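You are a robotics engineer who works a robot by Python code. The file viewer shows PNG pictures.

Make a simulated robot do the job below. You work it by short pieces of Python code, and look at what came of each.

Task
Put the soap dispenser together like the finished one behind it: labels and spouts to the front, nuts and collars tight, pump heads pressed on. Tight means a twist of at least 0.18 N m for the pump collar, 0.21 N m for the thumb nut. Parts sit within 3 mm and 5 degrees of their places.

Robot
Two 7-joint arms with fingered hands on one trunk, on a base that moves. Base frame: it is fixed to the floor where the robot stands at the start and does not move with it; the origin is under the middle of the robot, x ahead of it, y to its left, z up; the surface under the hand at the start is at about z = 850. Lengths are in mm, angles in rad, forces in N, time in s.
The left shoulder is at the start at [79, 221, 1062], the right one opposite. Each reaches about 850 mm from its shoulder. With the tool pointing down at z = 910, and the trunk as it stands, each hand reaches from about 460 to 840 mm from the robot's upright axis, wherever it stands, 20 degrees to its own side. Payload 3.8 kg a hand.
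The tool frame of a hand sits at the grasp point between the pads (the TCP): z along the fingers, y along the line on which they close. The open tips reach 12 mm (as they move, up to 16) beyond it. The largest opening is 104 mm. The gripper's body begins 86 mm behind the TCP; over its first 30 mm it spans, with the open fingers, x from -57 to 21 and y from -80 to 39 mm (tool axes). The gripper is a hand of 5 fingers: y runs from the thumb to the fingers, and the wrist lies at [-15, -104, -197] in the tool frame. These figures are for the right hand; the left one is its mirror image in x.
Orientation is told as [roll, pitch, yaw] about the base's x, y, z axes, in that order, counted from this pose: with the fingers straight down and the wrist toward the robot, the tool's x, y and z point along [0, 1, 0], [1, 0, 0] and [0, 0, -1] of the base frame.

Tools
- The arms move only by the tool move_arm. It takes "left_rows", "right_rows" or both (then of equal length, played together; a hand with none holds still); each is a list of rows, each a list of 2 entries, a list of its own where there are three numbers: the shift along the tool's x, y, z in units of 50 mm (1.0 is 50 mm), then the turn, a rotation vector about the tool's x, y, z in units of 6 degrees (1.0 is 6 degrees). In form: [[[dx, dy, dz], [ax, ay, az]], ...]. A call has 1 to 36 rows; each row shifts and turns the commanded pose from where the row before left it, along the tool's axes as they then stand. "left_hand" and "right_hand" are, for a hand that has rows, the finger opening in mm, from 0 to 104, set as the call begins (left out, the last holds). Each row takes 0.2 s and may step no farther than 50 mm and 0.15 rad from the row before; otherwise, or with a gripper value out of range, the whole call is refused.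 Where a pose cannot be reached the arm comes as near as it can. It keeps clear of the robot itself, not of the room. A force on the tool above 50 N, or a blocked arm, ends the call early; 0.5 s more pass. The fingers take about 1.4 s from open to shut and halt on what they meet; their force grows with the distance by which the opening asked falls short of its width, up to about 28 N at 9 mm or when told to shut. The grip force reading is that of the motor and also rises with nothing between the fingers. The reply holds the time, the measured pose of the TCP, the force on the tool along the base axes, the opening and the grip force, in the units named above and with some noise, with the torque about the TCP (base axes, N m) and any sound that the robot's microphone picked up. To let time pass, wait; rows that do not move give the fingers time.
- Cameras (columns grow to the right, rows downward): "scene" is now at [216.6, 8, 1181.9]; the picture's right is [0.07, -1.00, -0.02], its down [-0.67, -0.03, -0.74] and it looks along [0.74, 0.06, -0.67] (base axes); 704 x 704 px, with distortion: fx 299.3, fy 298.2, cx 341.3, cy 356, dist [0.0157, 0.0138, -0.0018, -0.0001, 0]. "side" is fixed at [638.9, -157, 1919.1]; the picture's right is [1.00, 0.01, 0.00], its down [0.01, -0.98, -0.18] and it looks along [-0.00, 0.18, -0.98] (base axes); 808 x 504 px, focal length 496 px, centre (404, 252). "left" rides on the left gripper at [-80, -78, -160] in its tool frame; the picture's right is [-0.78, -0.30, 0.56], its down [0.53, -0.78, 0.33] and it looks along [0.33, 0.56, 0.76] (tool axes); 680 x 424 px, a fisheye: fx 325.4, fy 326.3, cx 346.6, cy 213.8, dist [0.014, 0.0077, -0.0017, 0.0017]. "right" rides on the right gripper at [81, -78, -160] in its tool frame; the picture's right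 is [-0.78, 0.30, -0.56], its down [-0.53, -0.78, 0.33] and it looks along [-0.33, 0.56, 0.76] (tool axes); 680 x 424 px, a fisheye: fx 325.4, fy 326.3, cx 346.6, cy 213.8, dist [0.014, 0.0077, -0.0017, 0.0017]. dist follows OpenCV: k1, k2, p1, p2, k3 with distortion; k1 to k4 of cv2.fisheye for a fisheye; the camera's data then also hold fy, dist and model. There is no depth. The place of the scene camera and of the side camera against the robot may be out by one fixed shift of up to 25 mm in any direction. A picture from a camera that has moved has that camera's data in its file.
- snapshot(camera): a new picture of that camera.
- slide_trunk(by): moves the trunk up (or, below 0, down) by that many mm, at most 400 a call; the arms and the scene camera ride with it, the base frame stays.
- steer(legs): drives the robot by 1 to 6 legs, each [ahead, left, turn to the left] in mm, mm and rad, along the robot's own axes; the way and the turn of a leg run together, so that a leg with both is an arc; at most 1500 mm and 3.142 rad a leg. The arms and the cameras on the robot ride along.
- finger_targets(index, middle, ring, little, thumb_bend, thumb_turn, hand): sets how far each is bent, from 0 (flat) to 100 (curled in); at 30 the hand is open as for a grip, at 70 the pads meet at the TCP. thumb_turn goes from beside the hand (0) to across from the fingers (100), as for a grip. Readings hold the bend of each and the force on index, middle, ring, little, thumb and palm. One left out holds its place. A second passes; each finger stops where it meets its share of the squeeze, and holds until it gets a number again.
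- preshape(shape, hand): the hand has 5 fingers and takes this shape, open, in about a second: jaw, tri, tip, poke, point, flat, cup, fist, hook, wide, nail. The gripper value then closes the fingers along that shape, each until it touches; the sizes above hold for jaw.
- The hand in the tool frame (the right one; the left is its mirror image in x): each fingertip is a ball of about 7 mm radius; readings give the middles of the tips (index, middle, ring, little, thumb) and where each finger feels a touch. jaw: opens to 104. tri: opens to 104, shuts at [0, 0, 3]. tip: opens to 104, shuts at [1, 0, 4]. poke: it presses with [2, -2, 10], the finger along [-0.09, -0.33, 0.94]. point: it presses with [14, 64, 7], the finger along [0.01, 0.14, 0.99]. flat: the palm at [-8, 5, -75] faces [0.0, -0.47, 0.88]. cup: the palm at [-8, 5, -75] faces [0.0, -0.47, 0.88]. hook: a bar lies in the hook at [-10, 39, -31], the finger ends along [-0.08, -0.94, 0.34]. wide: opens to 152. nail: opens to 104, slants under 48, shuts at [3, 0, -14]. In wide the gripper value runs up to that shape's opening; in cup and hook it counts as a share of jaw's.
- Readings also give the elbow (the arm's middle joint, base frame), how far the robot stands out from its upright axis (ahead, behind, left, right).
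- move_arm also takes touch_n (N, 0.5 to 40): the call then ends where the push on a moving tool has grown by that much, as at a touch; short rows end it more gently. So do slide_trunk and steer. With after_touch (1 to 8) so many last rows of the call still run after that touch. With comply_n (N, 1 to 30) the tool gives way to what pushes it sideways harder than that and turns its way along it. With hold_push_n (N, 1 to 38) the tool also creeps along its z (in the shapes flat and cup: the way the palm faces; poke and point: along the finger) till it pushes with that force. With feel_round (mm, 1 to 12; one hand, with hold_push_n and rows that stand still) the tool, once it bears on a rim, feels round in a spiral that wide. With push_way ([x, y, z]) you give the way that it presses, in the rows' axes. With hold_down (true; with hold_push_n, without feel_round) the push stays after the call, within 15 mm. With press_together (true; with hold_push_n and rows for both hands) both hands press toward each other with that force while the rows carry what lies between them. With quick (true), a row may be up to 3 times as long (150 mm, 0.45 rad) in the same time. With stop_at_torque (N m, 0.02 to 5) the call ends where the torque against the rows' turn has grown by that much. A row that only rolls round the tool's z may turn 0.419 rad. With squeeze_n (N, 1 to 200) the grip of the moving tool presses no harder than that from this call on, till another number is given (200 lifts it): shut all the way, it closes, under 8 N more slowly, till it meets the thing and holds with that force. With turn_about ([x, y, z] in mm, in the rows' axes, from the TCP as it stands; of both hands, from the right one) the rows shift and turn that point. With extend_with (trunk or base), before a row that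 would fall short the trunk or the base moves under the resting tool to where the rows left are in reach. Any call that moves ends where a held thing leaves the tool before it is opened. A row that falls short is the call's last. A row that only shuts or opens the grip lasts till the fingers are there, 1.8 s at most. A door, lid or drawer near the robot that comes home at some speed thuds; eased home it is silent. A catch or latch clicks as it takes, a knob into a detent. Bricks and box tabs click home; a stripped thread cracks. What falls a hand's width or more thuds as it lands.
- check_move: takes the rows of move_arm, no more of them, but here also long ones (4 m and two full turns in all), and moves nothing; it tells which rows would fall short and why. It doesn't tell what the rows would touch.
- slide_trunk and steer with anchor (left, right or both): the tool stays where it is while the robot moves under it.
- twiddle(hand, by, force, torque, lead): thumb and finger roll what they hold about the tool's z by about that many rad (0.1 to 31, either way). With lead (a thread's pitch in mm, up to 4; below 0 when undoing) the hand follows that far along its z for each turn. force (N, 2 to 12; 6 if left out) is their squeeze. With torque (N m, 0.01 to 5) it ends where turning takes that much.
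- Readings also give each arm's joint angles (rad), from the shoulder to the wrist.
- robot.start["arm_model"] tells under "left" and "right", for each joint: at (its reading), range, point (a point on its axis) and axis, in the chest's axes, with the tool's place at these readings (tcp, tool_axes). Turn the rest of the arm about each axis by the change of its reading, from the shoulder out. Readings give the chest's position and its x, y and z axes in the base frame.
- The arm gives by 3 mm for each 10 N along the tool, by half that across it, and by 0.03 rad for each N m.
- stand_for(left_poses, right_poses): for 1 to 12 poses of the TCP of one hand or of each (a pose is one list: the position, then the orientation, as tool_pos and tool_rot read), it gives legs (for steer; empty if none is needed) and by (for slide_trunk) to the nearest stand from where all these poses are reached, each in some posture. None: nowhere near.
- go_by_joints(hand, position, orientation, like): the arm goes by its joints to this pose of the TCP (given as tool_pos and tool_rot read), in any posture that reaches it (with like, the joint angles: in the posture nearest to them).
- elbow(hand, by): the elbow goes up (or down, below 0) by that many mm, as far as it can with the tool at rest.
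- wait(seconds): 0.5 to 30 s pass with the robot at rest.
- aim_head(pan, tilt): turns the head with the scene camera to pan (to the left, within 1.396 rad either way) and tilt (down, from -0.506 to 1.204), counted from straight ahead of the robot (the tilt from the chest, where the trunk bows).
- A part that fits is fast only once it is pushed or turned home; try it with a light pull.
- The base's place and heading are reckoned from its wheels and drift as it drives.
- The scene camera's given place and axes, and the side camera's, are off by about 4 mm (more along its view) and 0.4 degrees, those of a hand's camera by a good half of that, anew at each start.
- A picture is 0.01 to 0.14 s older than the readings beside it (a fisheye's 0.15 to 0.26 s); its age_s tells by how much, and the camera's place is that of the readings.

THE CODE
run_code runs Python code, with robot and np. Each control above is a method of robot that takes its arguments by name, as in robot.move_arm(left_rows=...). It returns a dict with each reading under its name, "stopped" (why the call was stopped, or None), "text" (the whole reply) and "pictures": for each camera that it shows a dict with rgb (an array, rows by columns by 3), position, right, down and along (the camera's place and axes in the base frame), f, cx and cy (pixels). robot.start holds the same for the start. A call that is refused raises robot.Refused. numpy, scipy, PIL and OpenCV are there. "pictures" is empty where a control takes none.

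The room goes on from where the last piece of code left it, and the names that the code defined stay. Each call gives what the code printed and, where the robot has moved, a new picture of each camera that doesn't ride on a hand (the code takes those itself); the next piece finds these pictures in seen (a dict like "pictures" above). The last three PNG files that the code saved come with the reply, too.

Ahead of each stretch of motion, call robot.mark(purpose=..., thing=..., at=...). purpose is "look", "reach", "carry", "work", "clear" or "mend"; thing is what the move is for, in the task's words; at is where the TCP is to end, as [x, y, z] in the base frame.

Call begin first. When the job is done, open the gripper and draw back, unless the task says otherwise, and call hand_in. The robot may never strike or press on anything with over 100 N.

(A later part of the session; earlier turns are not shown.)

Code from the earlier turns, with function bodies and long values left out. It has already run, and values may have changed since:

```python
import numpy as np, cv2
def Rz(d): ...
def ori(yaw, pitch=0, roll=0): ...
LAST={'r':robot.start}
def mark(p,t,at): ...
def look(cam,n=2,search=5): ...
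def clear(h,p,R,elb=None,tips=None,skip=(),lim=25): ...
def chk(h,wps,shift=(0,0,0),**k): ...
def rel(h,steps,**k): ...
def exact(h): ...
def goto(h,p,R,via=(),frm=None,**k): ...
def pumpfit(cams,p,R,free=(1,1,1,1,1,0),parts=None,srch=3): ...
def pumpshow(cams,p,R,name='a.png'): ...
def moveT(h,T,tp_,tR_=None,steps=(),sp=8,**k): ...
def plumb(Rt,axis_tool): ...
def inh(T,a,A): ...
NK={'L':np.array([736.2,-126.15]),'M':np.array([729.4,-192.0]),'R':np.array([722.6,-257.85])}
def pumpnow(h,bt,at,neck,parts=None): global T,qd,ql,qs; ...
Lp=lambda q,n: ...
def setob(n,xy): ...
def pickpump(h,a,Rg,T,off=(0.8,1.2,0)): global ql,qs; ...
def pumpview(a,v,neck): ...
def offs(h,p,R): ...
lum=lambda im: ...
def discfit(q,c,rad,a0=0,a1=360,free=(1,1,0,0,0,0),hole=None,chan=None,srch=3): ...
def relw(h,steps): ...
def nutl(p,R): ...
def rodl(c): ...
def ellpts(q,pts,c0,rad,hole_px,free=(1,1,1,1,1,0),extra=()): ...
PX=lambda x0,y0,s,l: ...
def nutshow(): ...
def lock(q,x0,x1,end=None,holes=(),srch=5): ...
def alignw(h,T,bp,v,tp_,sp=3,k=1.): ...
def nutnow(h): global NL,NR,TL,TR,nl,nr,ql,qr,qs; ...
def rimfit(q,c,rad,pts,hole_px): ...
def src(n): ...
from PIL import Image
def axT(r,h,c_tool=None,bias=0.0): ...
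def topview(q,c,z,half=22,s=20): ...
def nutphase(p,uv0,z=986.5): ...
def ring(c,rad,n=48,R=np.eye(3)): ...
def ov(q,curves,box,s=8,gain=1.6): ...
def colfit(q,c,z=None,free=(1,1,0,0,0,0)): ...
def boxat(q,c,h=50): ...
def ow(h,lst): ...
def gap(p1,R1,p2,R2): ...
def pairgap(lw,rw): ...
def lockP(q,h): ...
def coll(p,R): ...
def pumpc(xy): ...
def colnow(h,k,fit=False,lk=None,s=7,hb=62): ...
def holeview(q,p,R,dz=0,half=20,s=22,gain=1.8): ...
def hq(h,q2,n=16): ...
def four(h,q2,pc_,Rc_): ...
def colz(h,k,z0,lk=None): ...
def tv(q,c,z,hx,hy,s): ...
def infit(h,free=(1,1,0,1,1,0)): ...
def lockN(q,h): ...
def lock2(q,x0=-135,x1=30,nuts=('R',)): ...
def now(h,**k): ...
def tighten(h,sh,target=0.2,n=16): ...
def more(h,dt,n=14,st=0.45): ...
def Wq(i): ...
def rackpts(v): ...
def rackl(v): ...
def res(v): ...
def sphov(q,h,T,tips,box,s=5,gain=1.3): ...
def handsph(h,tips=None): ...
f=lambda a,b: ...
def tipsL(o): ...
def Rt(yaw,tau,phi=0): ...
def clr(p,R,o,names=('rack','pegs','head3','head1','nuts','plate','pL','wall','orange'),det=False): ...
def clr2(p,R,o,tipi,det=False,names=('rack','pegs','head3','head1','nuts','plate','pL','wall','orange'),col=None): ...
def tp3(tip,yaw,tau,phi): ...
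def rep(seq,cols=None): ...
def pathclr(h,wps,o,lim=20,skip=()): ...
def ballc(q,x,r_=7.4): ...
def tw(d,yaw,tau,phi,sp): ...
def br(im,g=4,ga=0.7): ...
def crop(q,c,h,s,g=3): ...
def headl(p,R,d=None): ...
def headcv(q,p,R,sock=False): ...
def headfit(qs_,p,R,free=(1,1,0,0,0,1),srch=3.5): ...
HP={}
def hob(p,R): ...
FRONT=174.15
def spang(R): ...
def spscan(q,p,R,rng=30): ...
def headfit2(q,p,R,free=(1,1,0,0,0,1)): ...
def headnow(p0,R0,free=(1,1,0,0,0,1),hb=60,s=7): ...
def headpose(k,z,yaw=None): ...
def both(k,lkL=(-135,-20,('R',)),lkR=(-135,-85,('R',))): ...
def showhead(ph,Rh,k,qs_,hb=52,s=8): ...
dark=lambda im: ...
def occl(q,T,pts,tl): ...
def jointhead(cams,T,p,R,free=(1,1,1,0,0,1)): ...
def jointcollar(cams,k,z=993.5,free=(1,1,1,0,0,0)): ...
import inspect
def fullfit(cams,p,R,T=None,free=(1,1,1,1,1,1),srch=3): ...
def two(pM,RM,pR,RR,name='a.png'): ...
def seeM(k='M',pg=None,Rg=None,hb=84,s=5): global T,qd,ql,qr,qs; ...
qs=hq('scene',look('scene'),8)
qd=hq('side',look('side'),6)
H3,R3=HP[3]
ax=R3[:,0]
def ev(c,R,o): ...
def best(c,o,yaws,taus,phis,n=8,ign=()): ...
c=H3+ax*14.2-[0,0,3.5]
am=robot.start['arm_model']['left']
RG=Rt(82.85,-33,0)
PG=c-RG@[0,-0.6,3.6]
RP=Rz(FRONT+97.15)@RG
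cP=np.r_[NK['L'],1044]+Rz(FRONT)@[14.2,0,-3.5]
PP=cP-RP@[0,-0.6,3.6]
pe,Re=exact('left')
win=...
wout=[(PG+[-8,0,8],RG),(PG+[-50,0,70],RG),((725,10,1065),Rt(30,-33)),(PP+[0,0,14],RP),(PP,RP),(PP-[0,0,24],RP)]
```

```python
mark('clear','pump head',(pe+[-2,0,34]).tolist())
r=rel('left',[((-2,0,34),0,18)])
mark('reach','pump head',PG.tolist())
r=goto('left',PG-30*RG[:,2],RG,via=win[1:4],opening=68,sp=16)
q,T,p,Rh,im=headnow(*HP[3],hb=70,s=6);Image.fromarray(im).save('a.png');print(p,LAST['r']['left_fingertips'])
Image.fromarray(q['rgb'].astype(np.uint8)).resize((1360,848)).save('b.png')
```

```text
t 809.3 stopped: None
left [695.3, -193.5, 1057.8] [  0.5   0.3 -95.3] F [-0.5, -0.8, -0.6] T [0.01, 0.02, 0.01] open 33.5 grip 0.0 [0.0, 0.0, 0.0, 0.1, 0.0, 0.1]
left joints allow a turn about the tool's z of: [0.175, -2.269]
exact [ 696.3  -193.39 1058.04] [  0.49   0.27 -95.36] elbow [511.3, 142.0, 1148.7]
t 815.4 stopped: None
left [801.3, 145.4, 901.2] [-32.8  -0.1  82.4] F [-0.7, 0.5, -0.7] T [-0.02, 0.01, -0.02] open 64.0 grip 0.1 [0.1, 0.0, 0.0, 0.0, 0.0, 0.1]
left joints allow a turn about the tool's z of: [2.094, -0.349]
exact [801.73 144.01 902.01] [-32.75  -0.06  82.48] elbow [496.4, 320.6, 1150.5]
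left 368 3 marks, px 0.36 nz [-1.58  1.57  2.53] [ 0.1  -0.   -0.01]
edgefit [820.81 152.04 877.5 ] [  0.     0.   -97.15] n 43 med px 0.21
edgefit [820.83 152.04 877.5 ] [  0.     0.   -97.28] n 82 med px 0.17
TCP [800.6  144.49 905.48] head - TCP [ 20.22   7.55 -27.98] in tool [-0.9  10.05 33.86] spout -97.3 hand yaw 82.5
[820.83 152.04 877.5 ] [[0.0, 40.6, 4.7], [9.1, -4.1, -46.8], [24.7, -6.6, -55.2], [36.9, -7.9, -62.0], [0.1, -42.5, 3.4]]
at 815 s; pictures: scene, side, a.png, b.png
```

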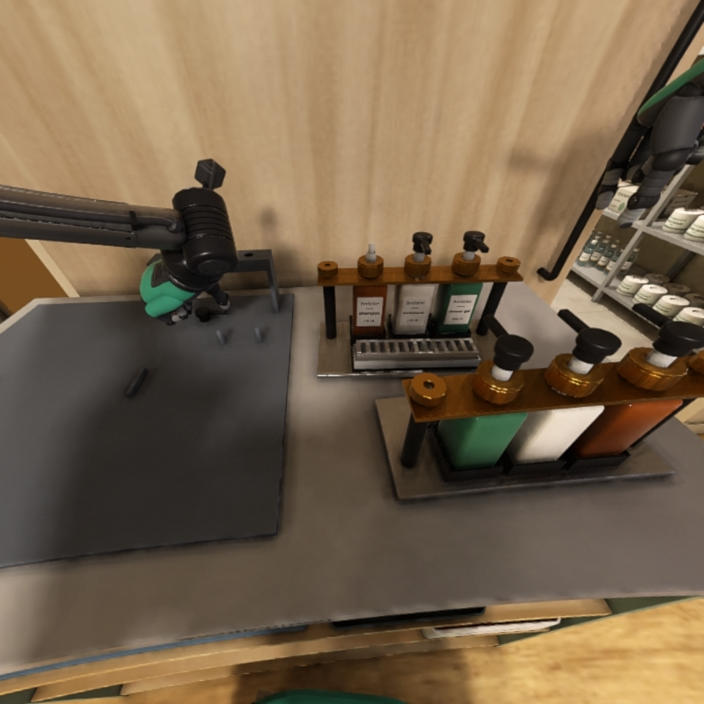

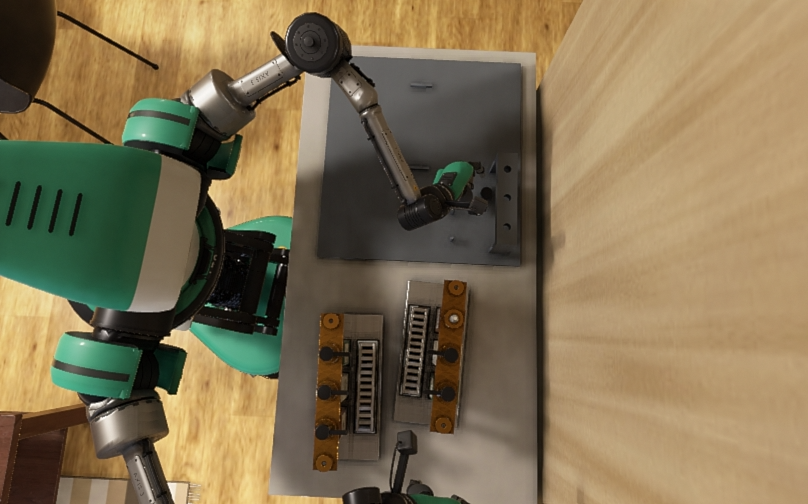

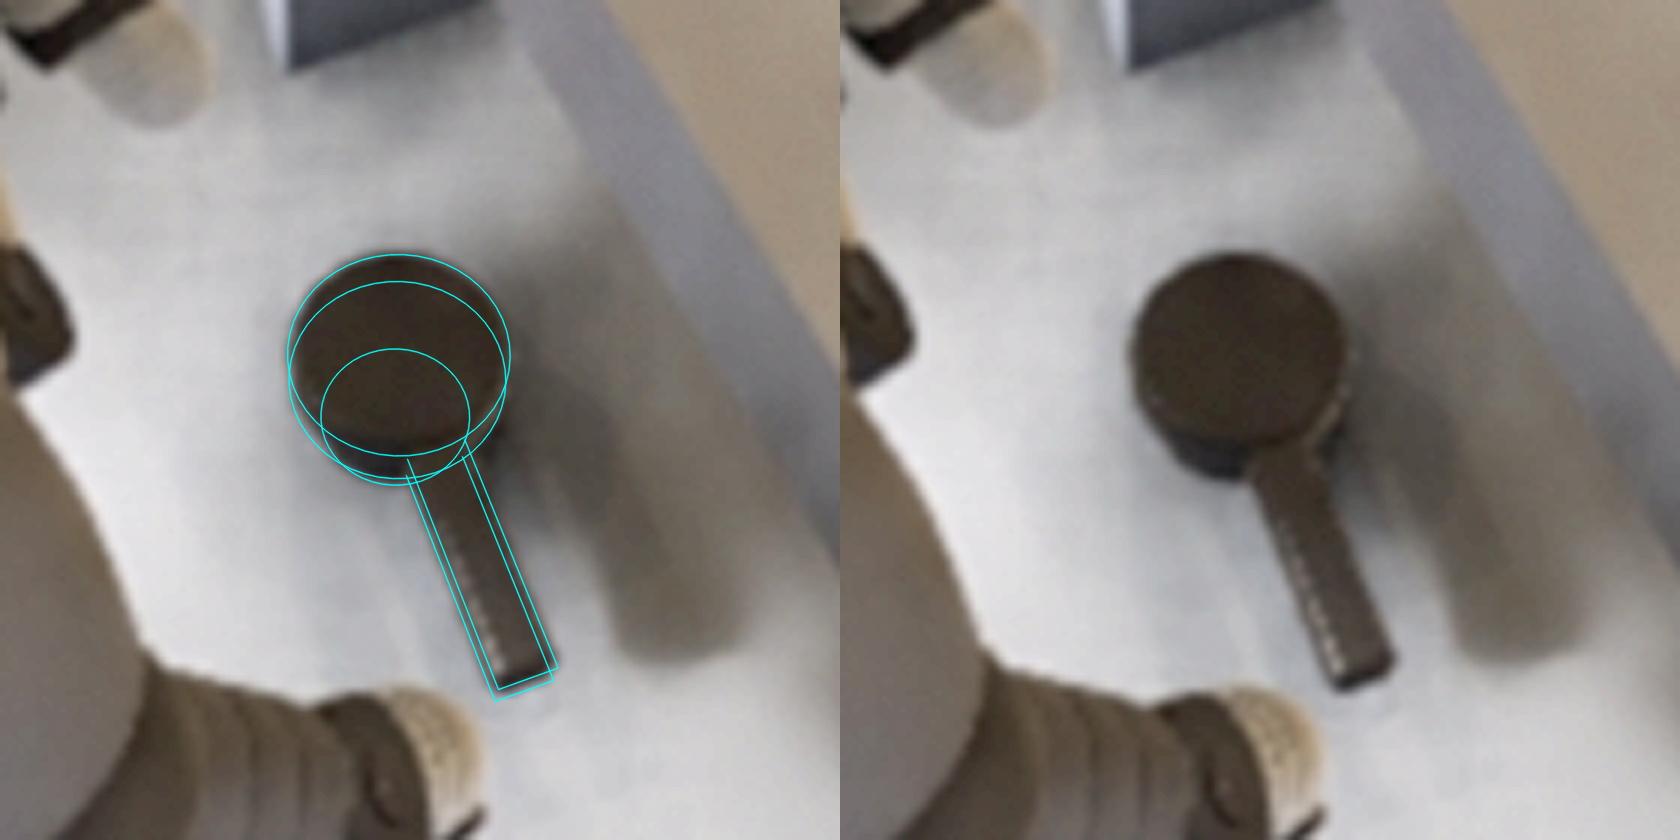

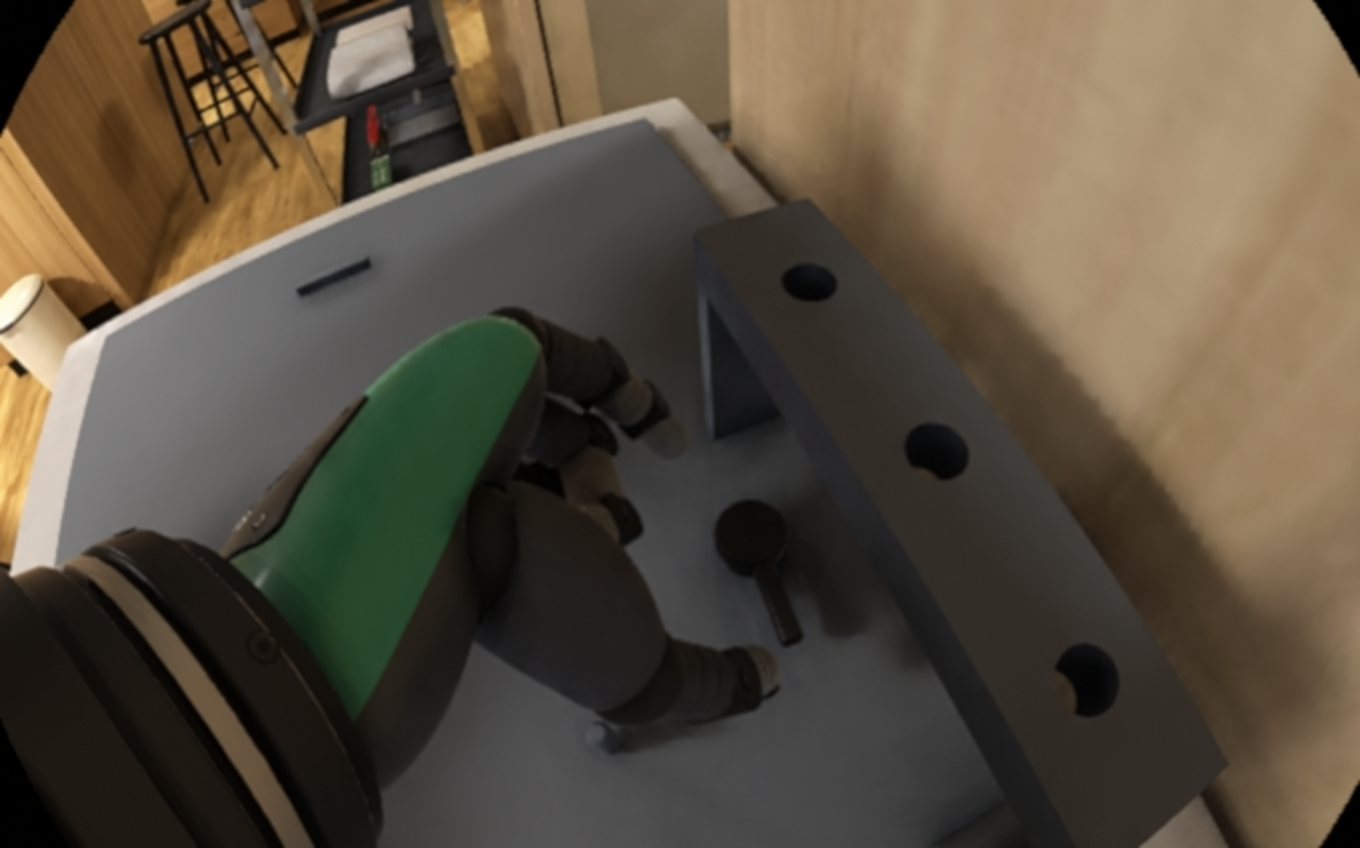

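```python
r=rel('left',[((1.5,-5.0,-3),0,8),((13.2,-5.6,-21.3),0,7)],touch_n=3)
q,T,p,Rh,im=headnow(p,Rh,hb=70,s=6);Image.fromarray(im).save('a.png');print(p,LAST['r']['left_fingertips'])
def tipov(T,extra,c,hb=30,s=14):
    global qs,qd
    qs=hq('scene',look('scene'),8);qd=hq('side',look('side'),6);tl=np.array(LAST['r']['left_fingertips']);out=[]
    for qq in (qs,qd):
        cv=list(extra)+[ballc(qq,T[0]+T[1]@tl[i],7) for i in (0,4)]
        b=boxat(qq,c,hb);out.append(np.vstack([ov(qq,cv,b,s,2.4),ov(qq,[],b,s,2.4)]))
    Image.fromarray(np.hstack(out)).save('b.png')
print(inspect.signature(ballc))
tipov(exact('left'),headl(p,Rh),p+Rh@[14,0,0],hb=34,s=12)
```

```text
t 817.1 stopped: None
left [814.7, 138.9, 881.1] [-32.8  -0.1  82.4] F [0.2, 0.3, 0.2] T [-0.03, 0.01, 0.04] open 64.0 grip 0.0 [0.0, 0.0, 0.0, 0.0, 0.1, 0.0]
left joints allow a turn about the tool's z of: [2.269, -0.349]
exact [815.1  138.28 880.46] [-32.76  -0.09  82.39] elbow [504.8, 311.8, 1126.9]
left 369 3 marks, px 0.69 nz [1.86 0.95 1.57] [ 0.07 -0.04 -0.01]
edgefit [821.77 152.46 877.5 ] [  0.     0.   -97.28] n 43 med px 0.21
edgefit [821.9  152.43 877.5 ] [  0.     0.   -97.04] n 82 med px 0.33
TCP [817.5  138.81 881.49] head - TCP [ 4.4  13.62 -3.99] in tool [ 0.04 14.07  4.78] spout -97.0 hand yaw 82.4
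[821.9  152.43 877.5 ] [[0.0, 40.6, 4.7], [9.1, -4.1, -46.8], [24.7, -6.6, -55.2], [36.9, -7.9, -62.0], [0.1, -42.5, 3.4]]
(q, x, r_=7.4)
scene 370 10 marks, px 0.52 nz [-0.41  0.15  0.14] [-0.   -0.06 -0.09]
at 817 s; pictures: scene, side, a.png, b.png
```

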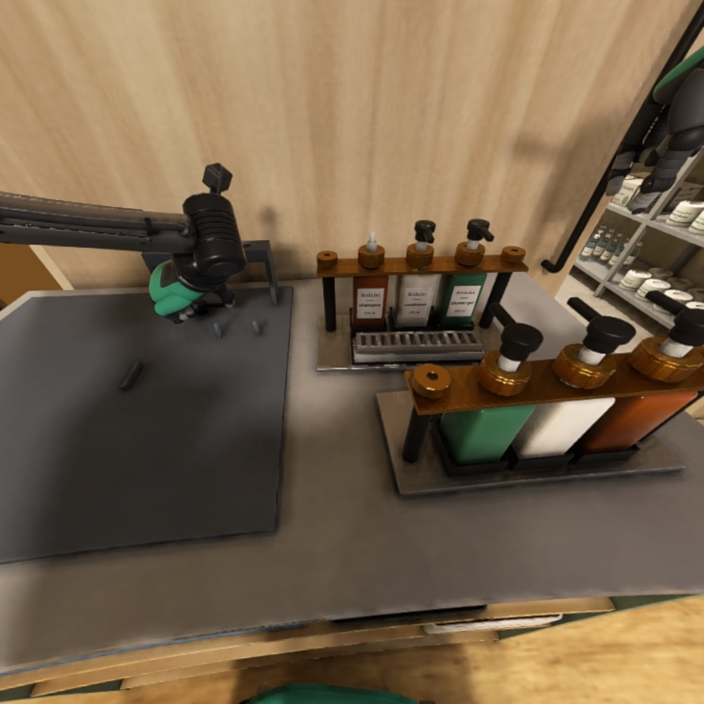

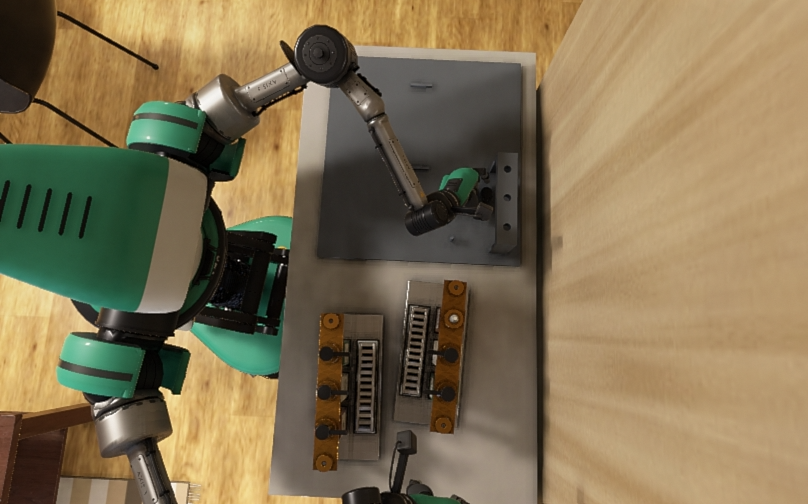

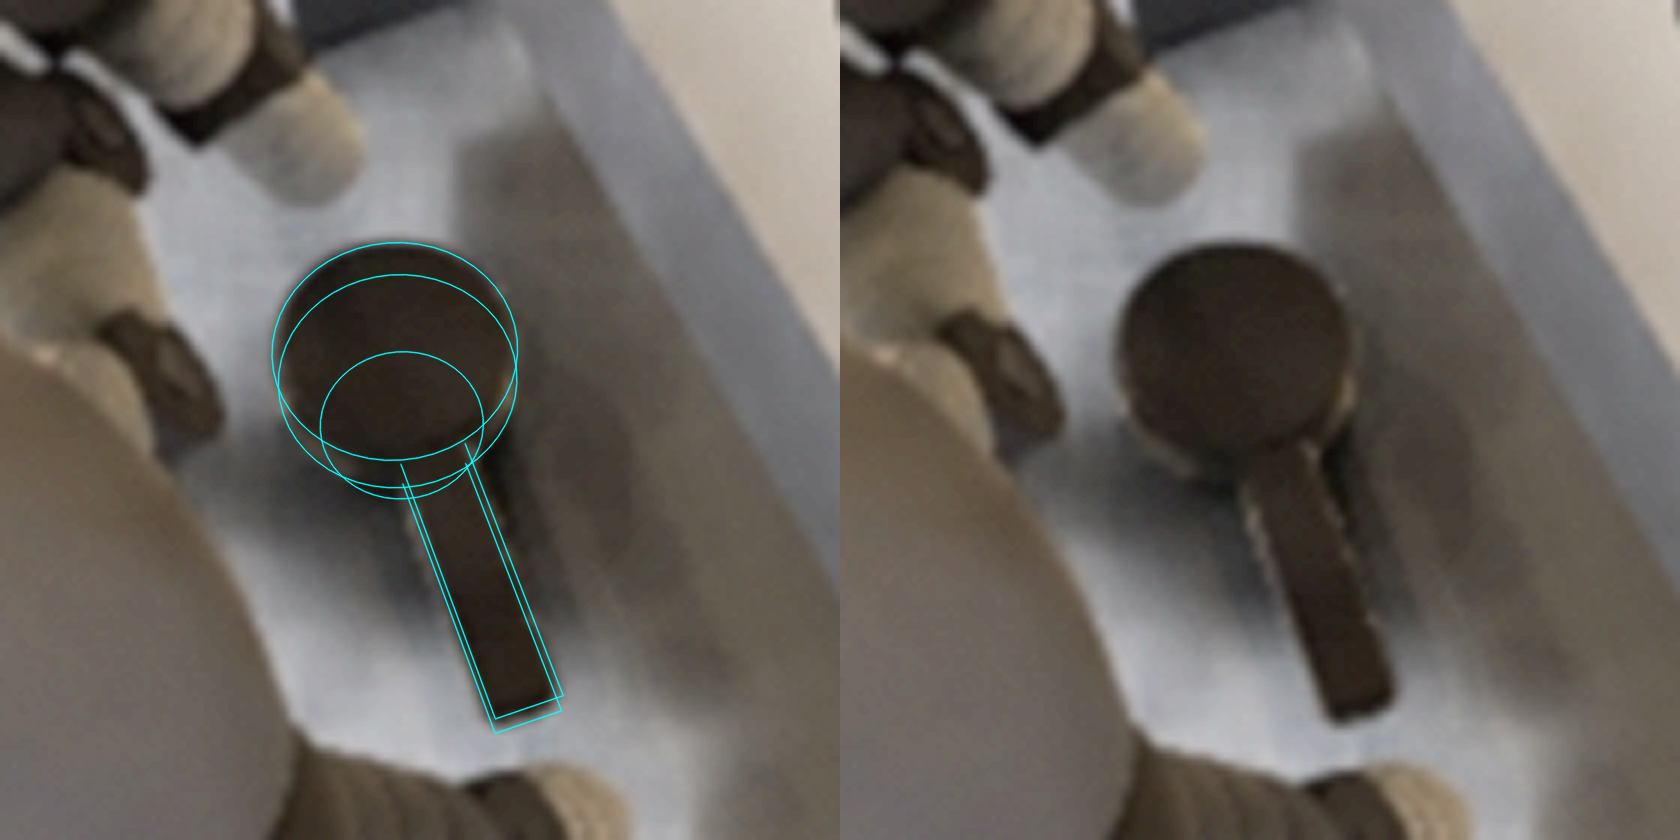

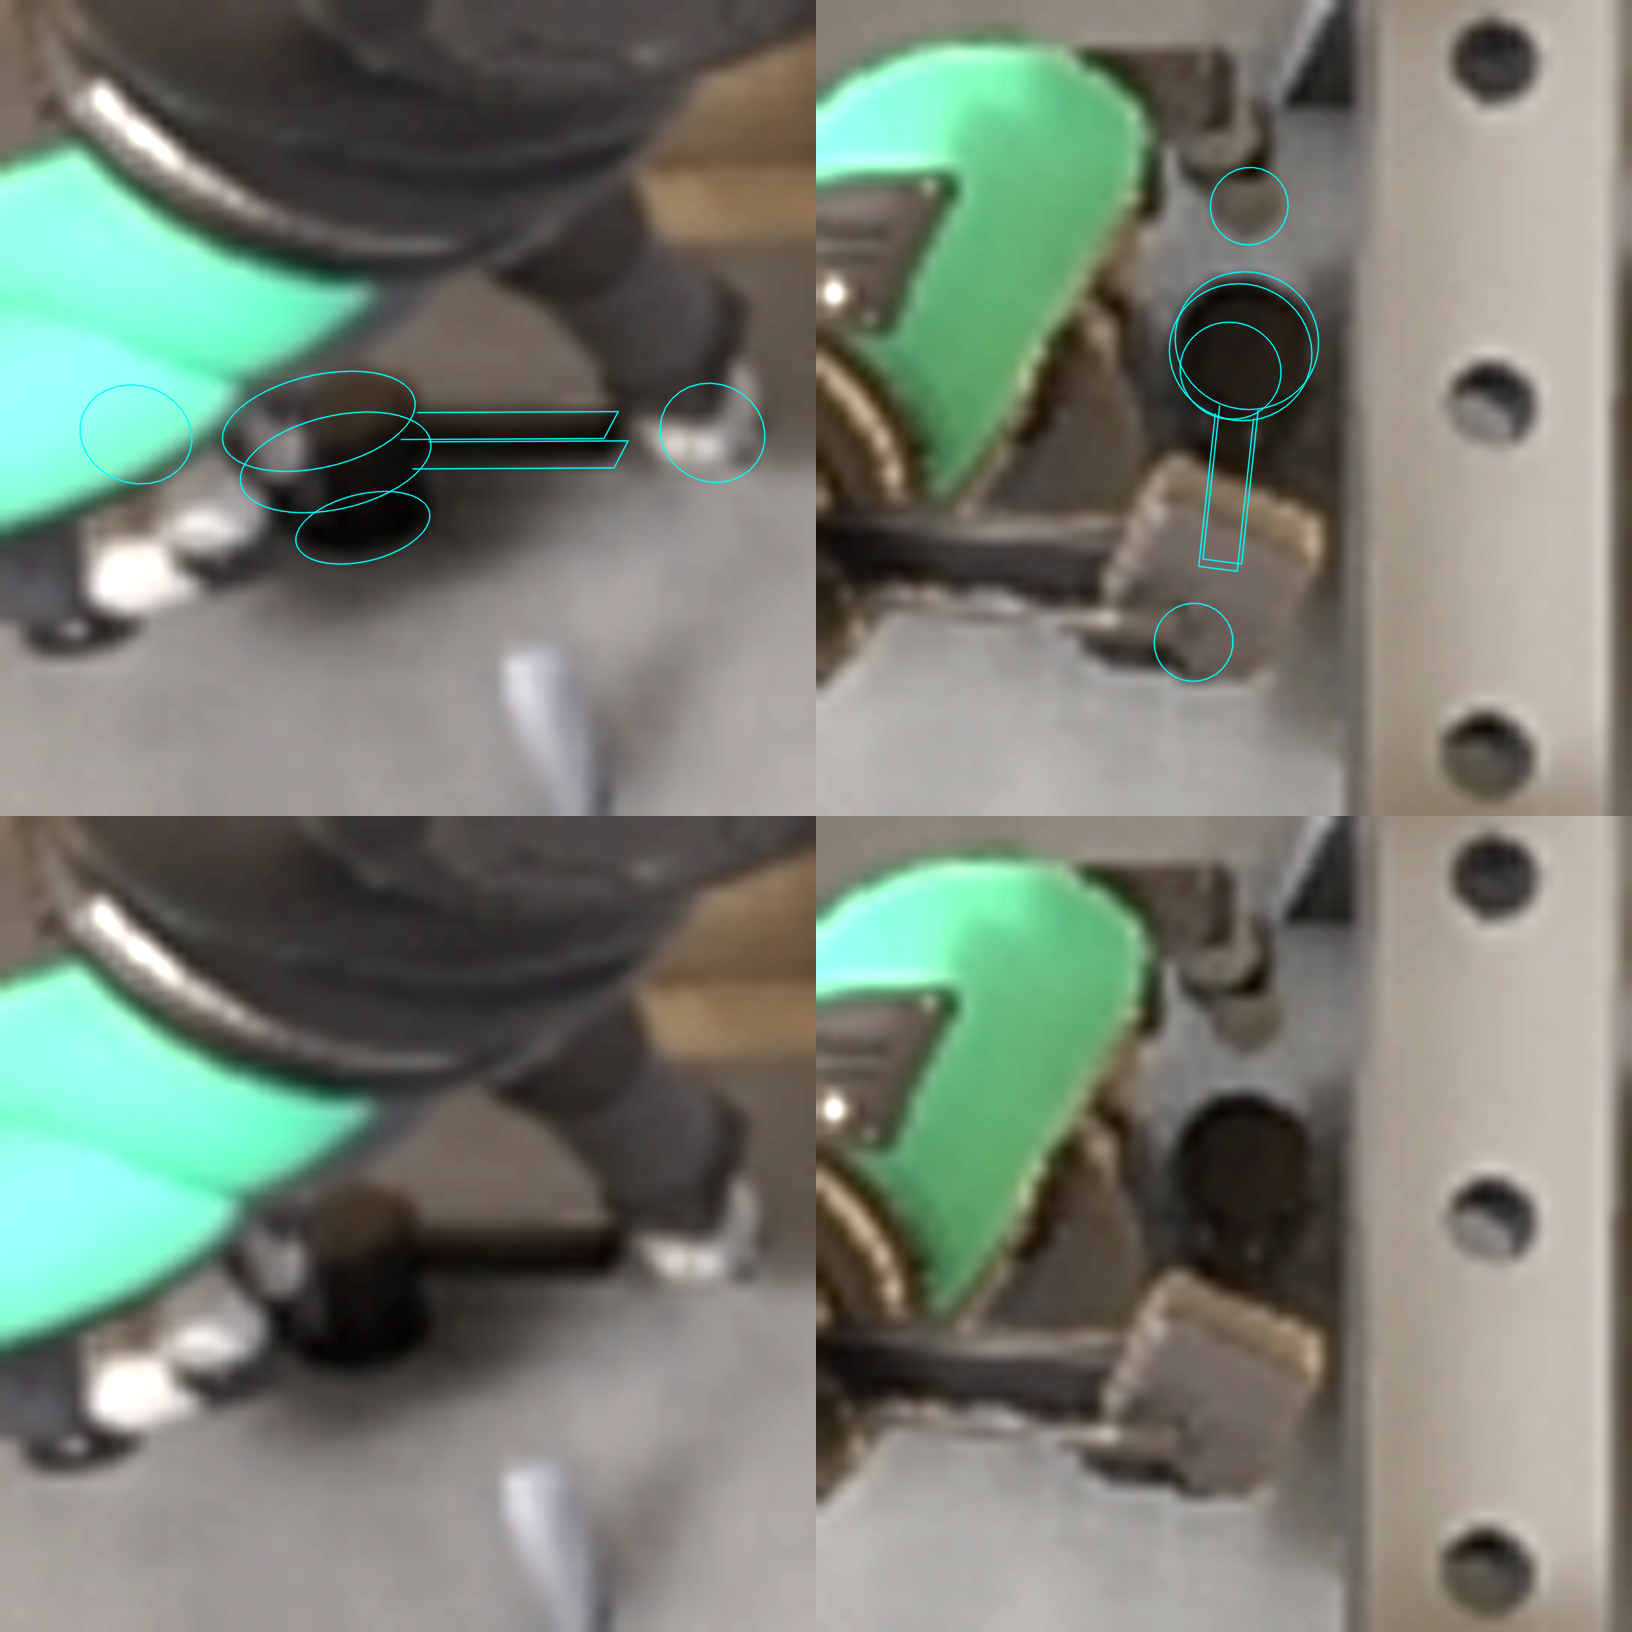

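```python
tl=np.array(LAST['r']['left_fingertips'])
ln=[np.array([p+Rh@[s,0,-3.5] for s in np.linspace(-32,62,30)])]
cv=headl(p,Rh)+[ballc(q,T[0]+T[1]@tl[i],7) for i in (0,4)]+ln
b=boxat(q,p+Rh@[16,0,-3],75)
Image.fromarray(ov(q,cv,b,11,3.5)).save('a.png')
for i in (0,4): print(Rh.T@(T[0]+T[1]@tl[i]-p))
```

```text
[-26.53   0.26   0.18]
[56.56 -1.38  0.94]
at 817 s; pictures: a.png
```

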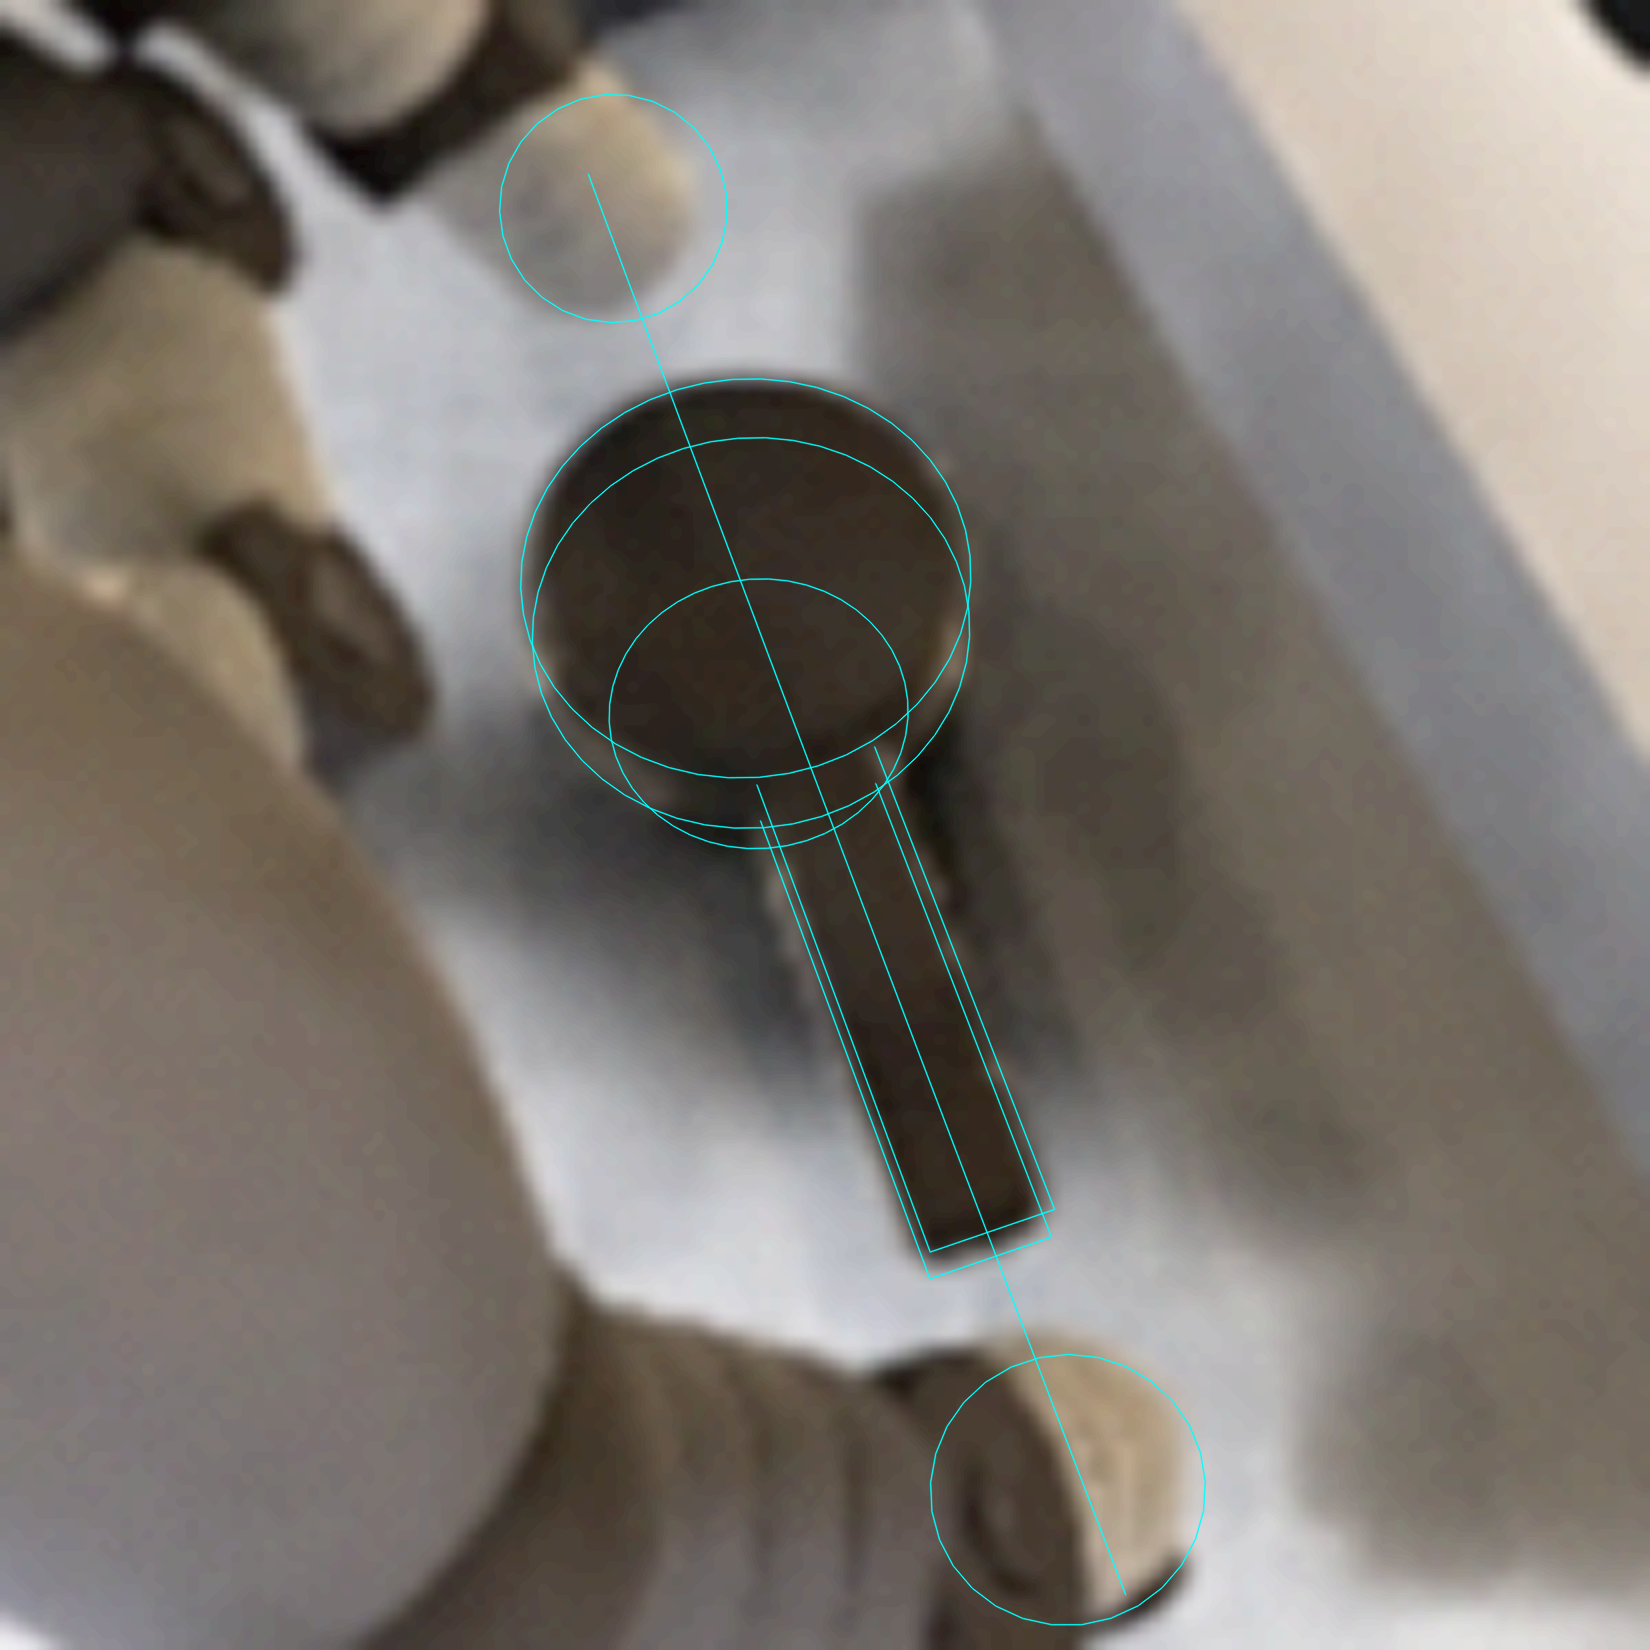

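```python
r=rel('left',[((1.3,0.3,-4.0),0.8,1.5)],touch_n=3)
q,T,p,Rh,im=headnow(p,Rh,hb=70,s=6)
def lineview(q,T,p,Rh):
    tl=np.array(LAST['r']['left_fingertips'])
    ln=[np.array([p+Rh@[s,0,-3.5] for s in np.linspace(-32,62,30)])]
    cv=headl(p,Rh)+[ballc(q,T[0]+T[1]@tl[i],7) for i in (0,4)]+ln
    b=boxat(q,p+Rh@[16,0,-3],75)
    Image.fromarray(np.hstack([ov(q,cv,b,6,3.5),ov(q,[],b,6,3.5)])).save('a.png')
    for i in (0,4): print(Rh.T@(T[0]+T[1]@tl[i]-p))
lineview(q,T,p,Rh)
tipov(T,headl(p,Rh),p+Rh@[14,0,0],hb=34,s=12)
```

```text
t 818.6 stopped: None
left [815.9, 137.2, 876.5] [-32.5  -0.1  83.5] F [-0.8, -0.1, -0.6] T [0.0, -0.02, -0.04] open 64.0 grip 0.0 [0.0, 0.0, 0.0, 0.0, 0.0, 0.0]
left joints allow a turn about the tool's z of: [2.269, -0.349]
exact [817.08 136.94 875.92] [-32.62  -0.13  83.46] elbow [507.7, 308.3, 1125.9]
left 372 2 marks, px 1.15 nz [1.46 2.25 0.17] [ 0.07 -0.02 -0.05]
edgefit [823.02 151.39 877.5 ] [  0.     0.   -97.04] n 38 med px 0.18
edgefit [823.18 151.4  877.5 ] [  0.     0.   -97.59] n 71 med px 0.19
TCP [819.86 139.12 875.62] head - TCP [ 3.32 12.28  1.88] in tool [-2.58 12.59 -0.52] spout -97.6 hand yaw 83.4
[-28.04   0.17  -5.68]
[55.06  0.82 -4.96]
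scene 373 8 marks, px 0.41 nz [-0.32  0.41  0.33] [-0.03 -0.03 -0.14]
at 819 s; pictures: scene, side, a.png, b.png
```

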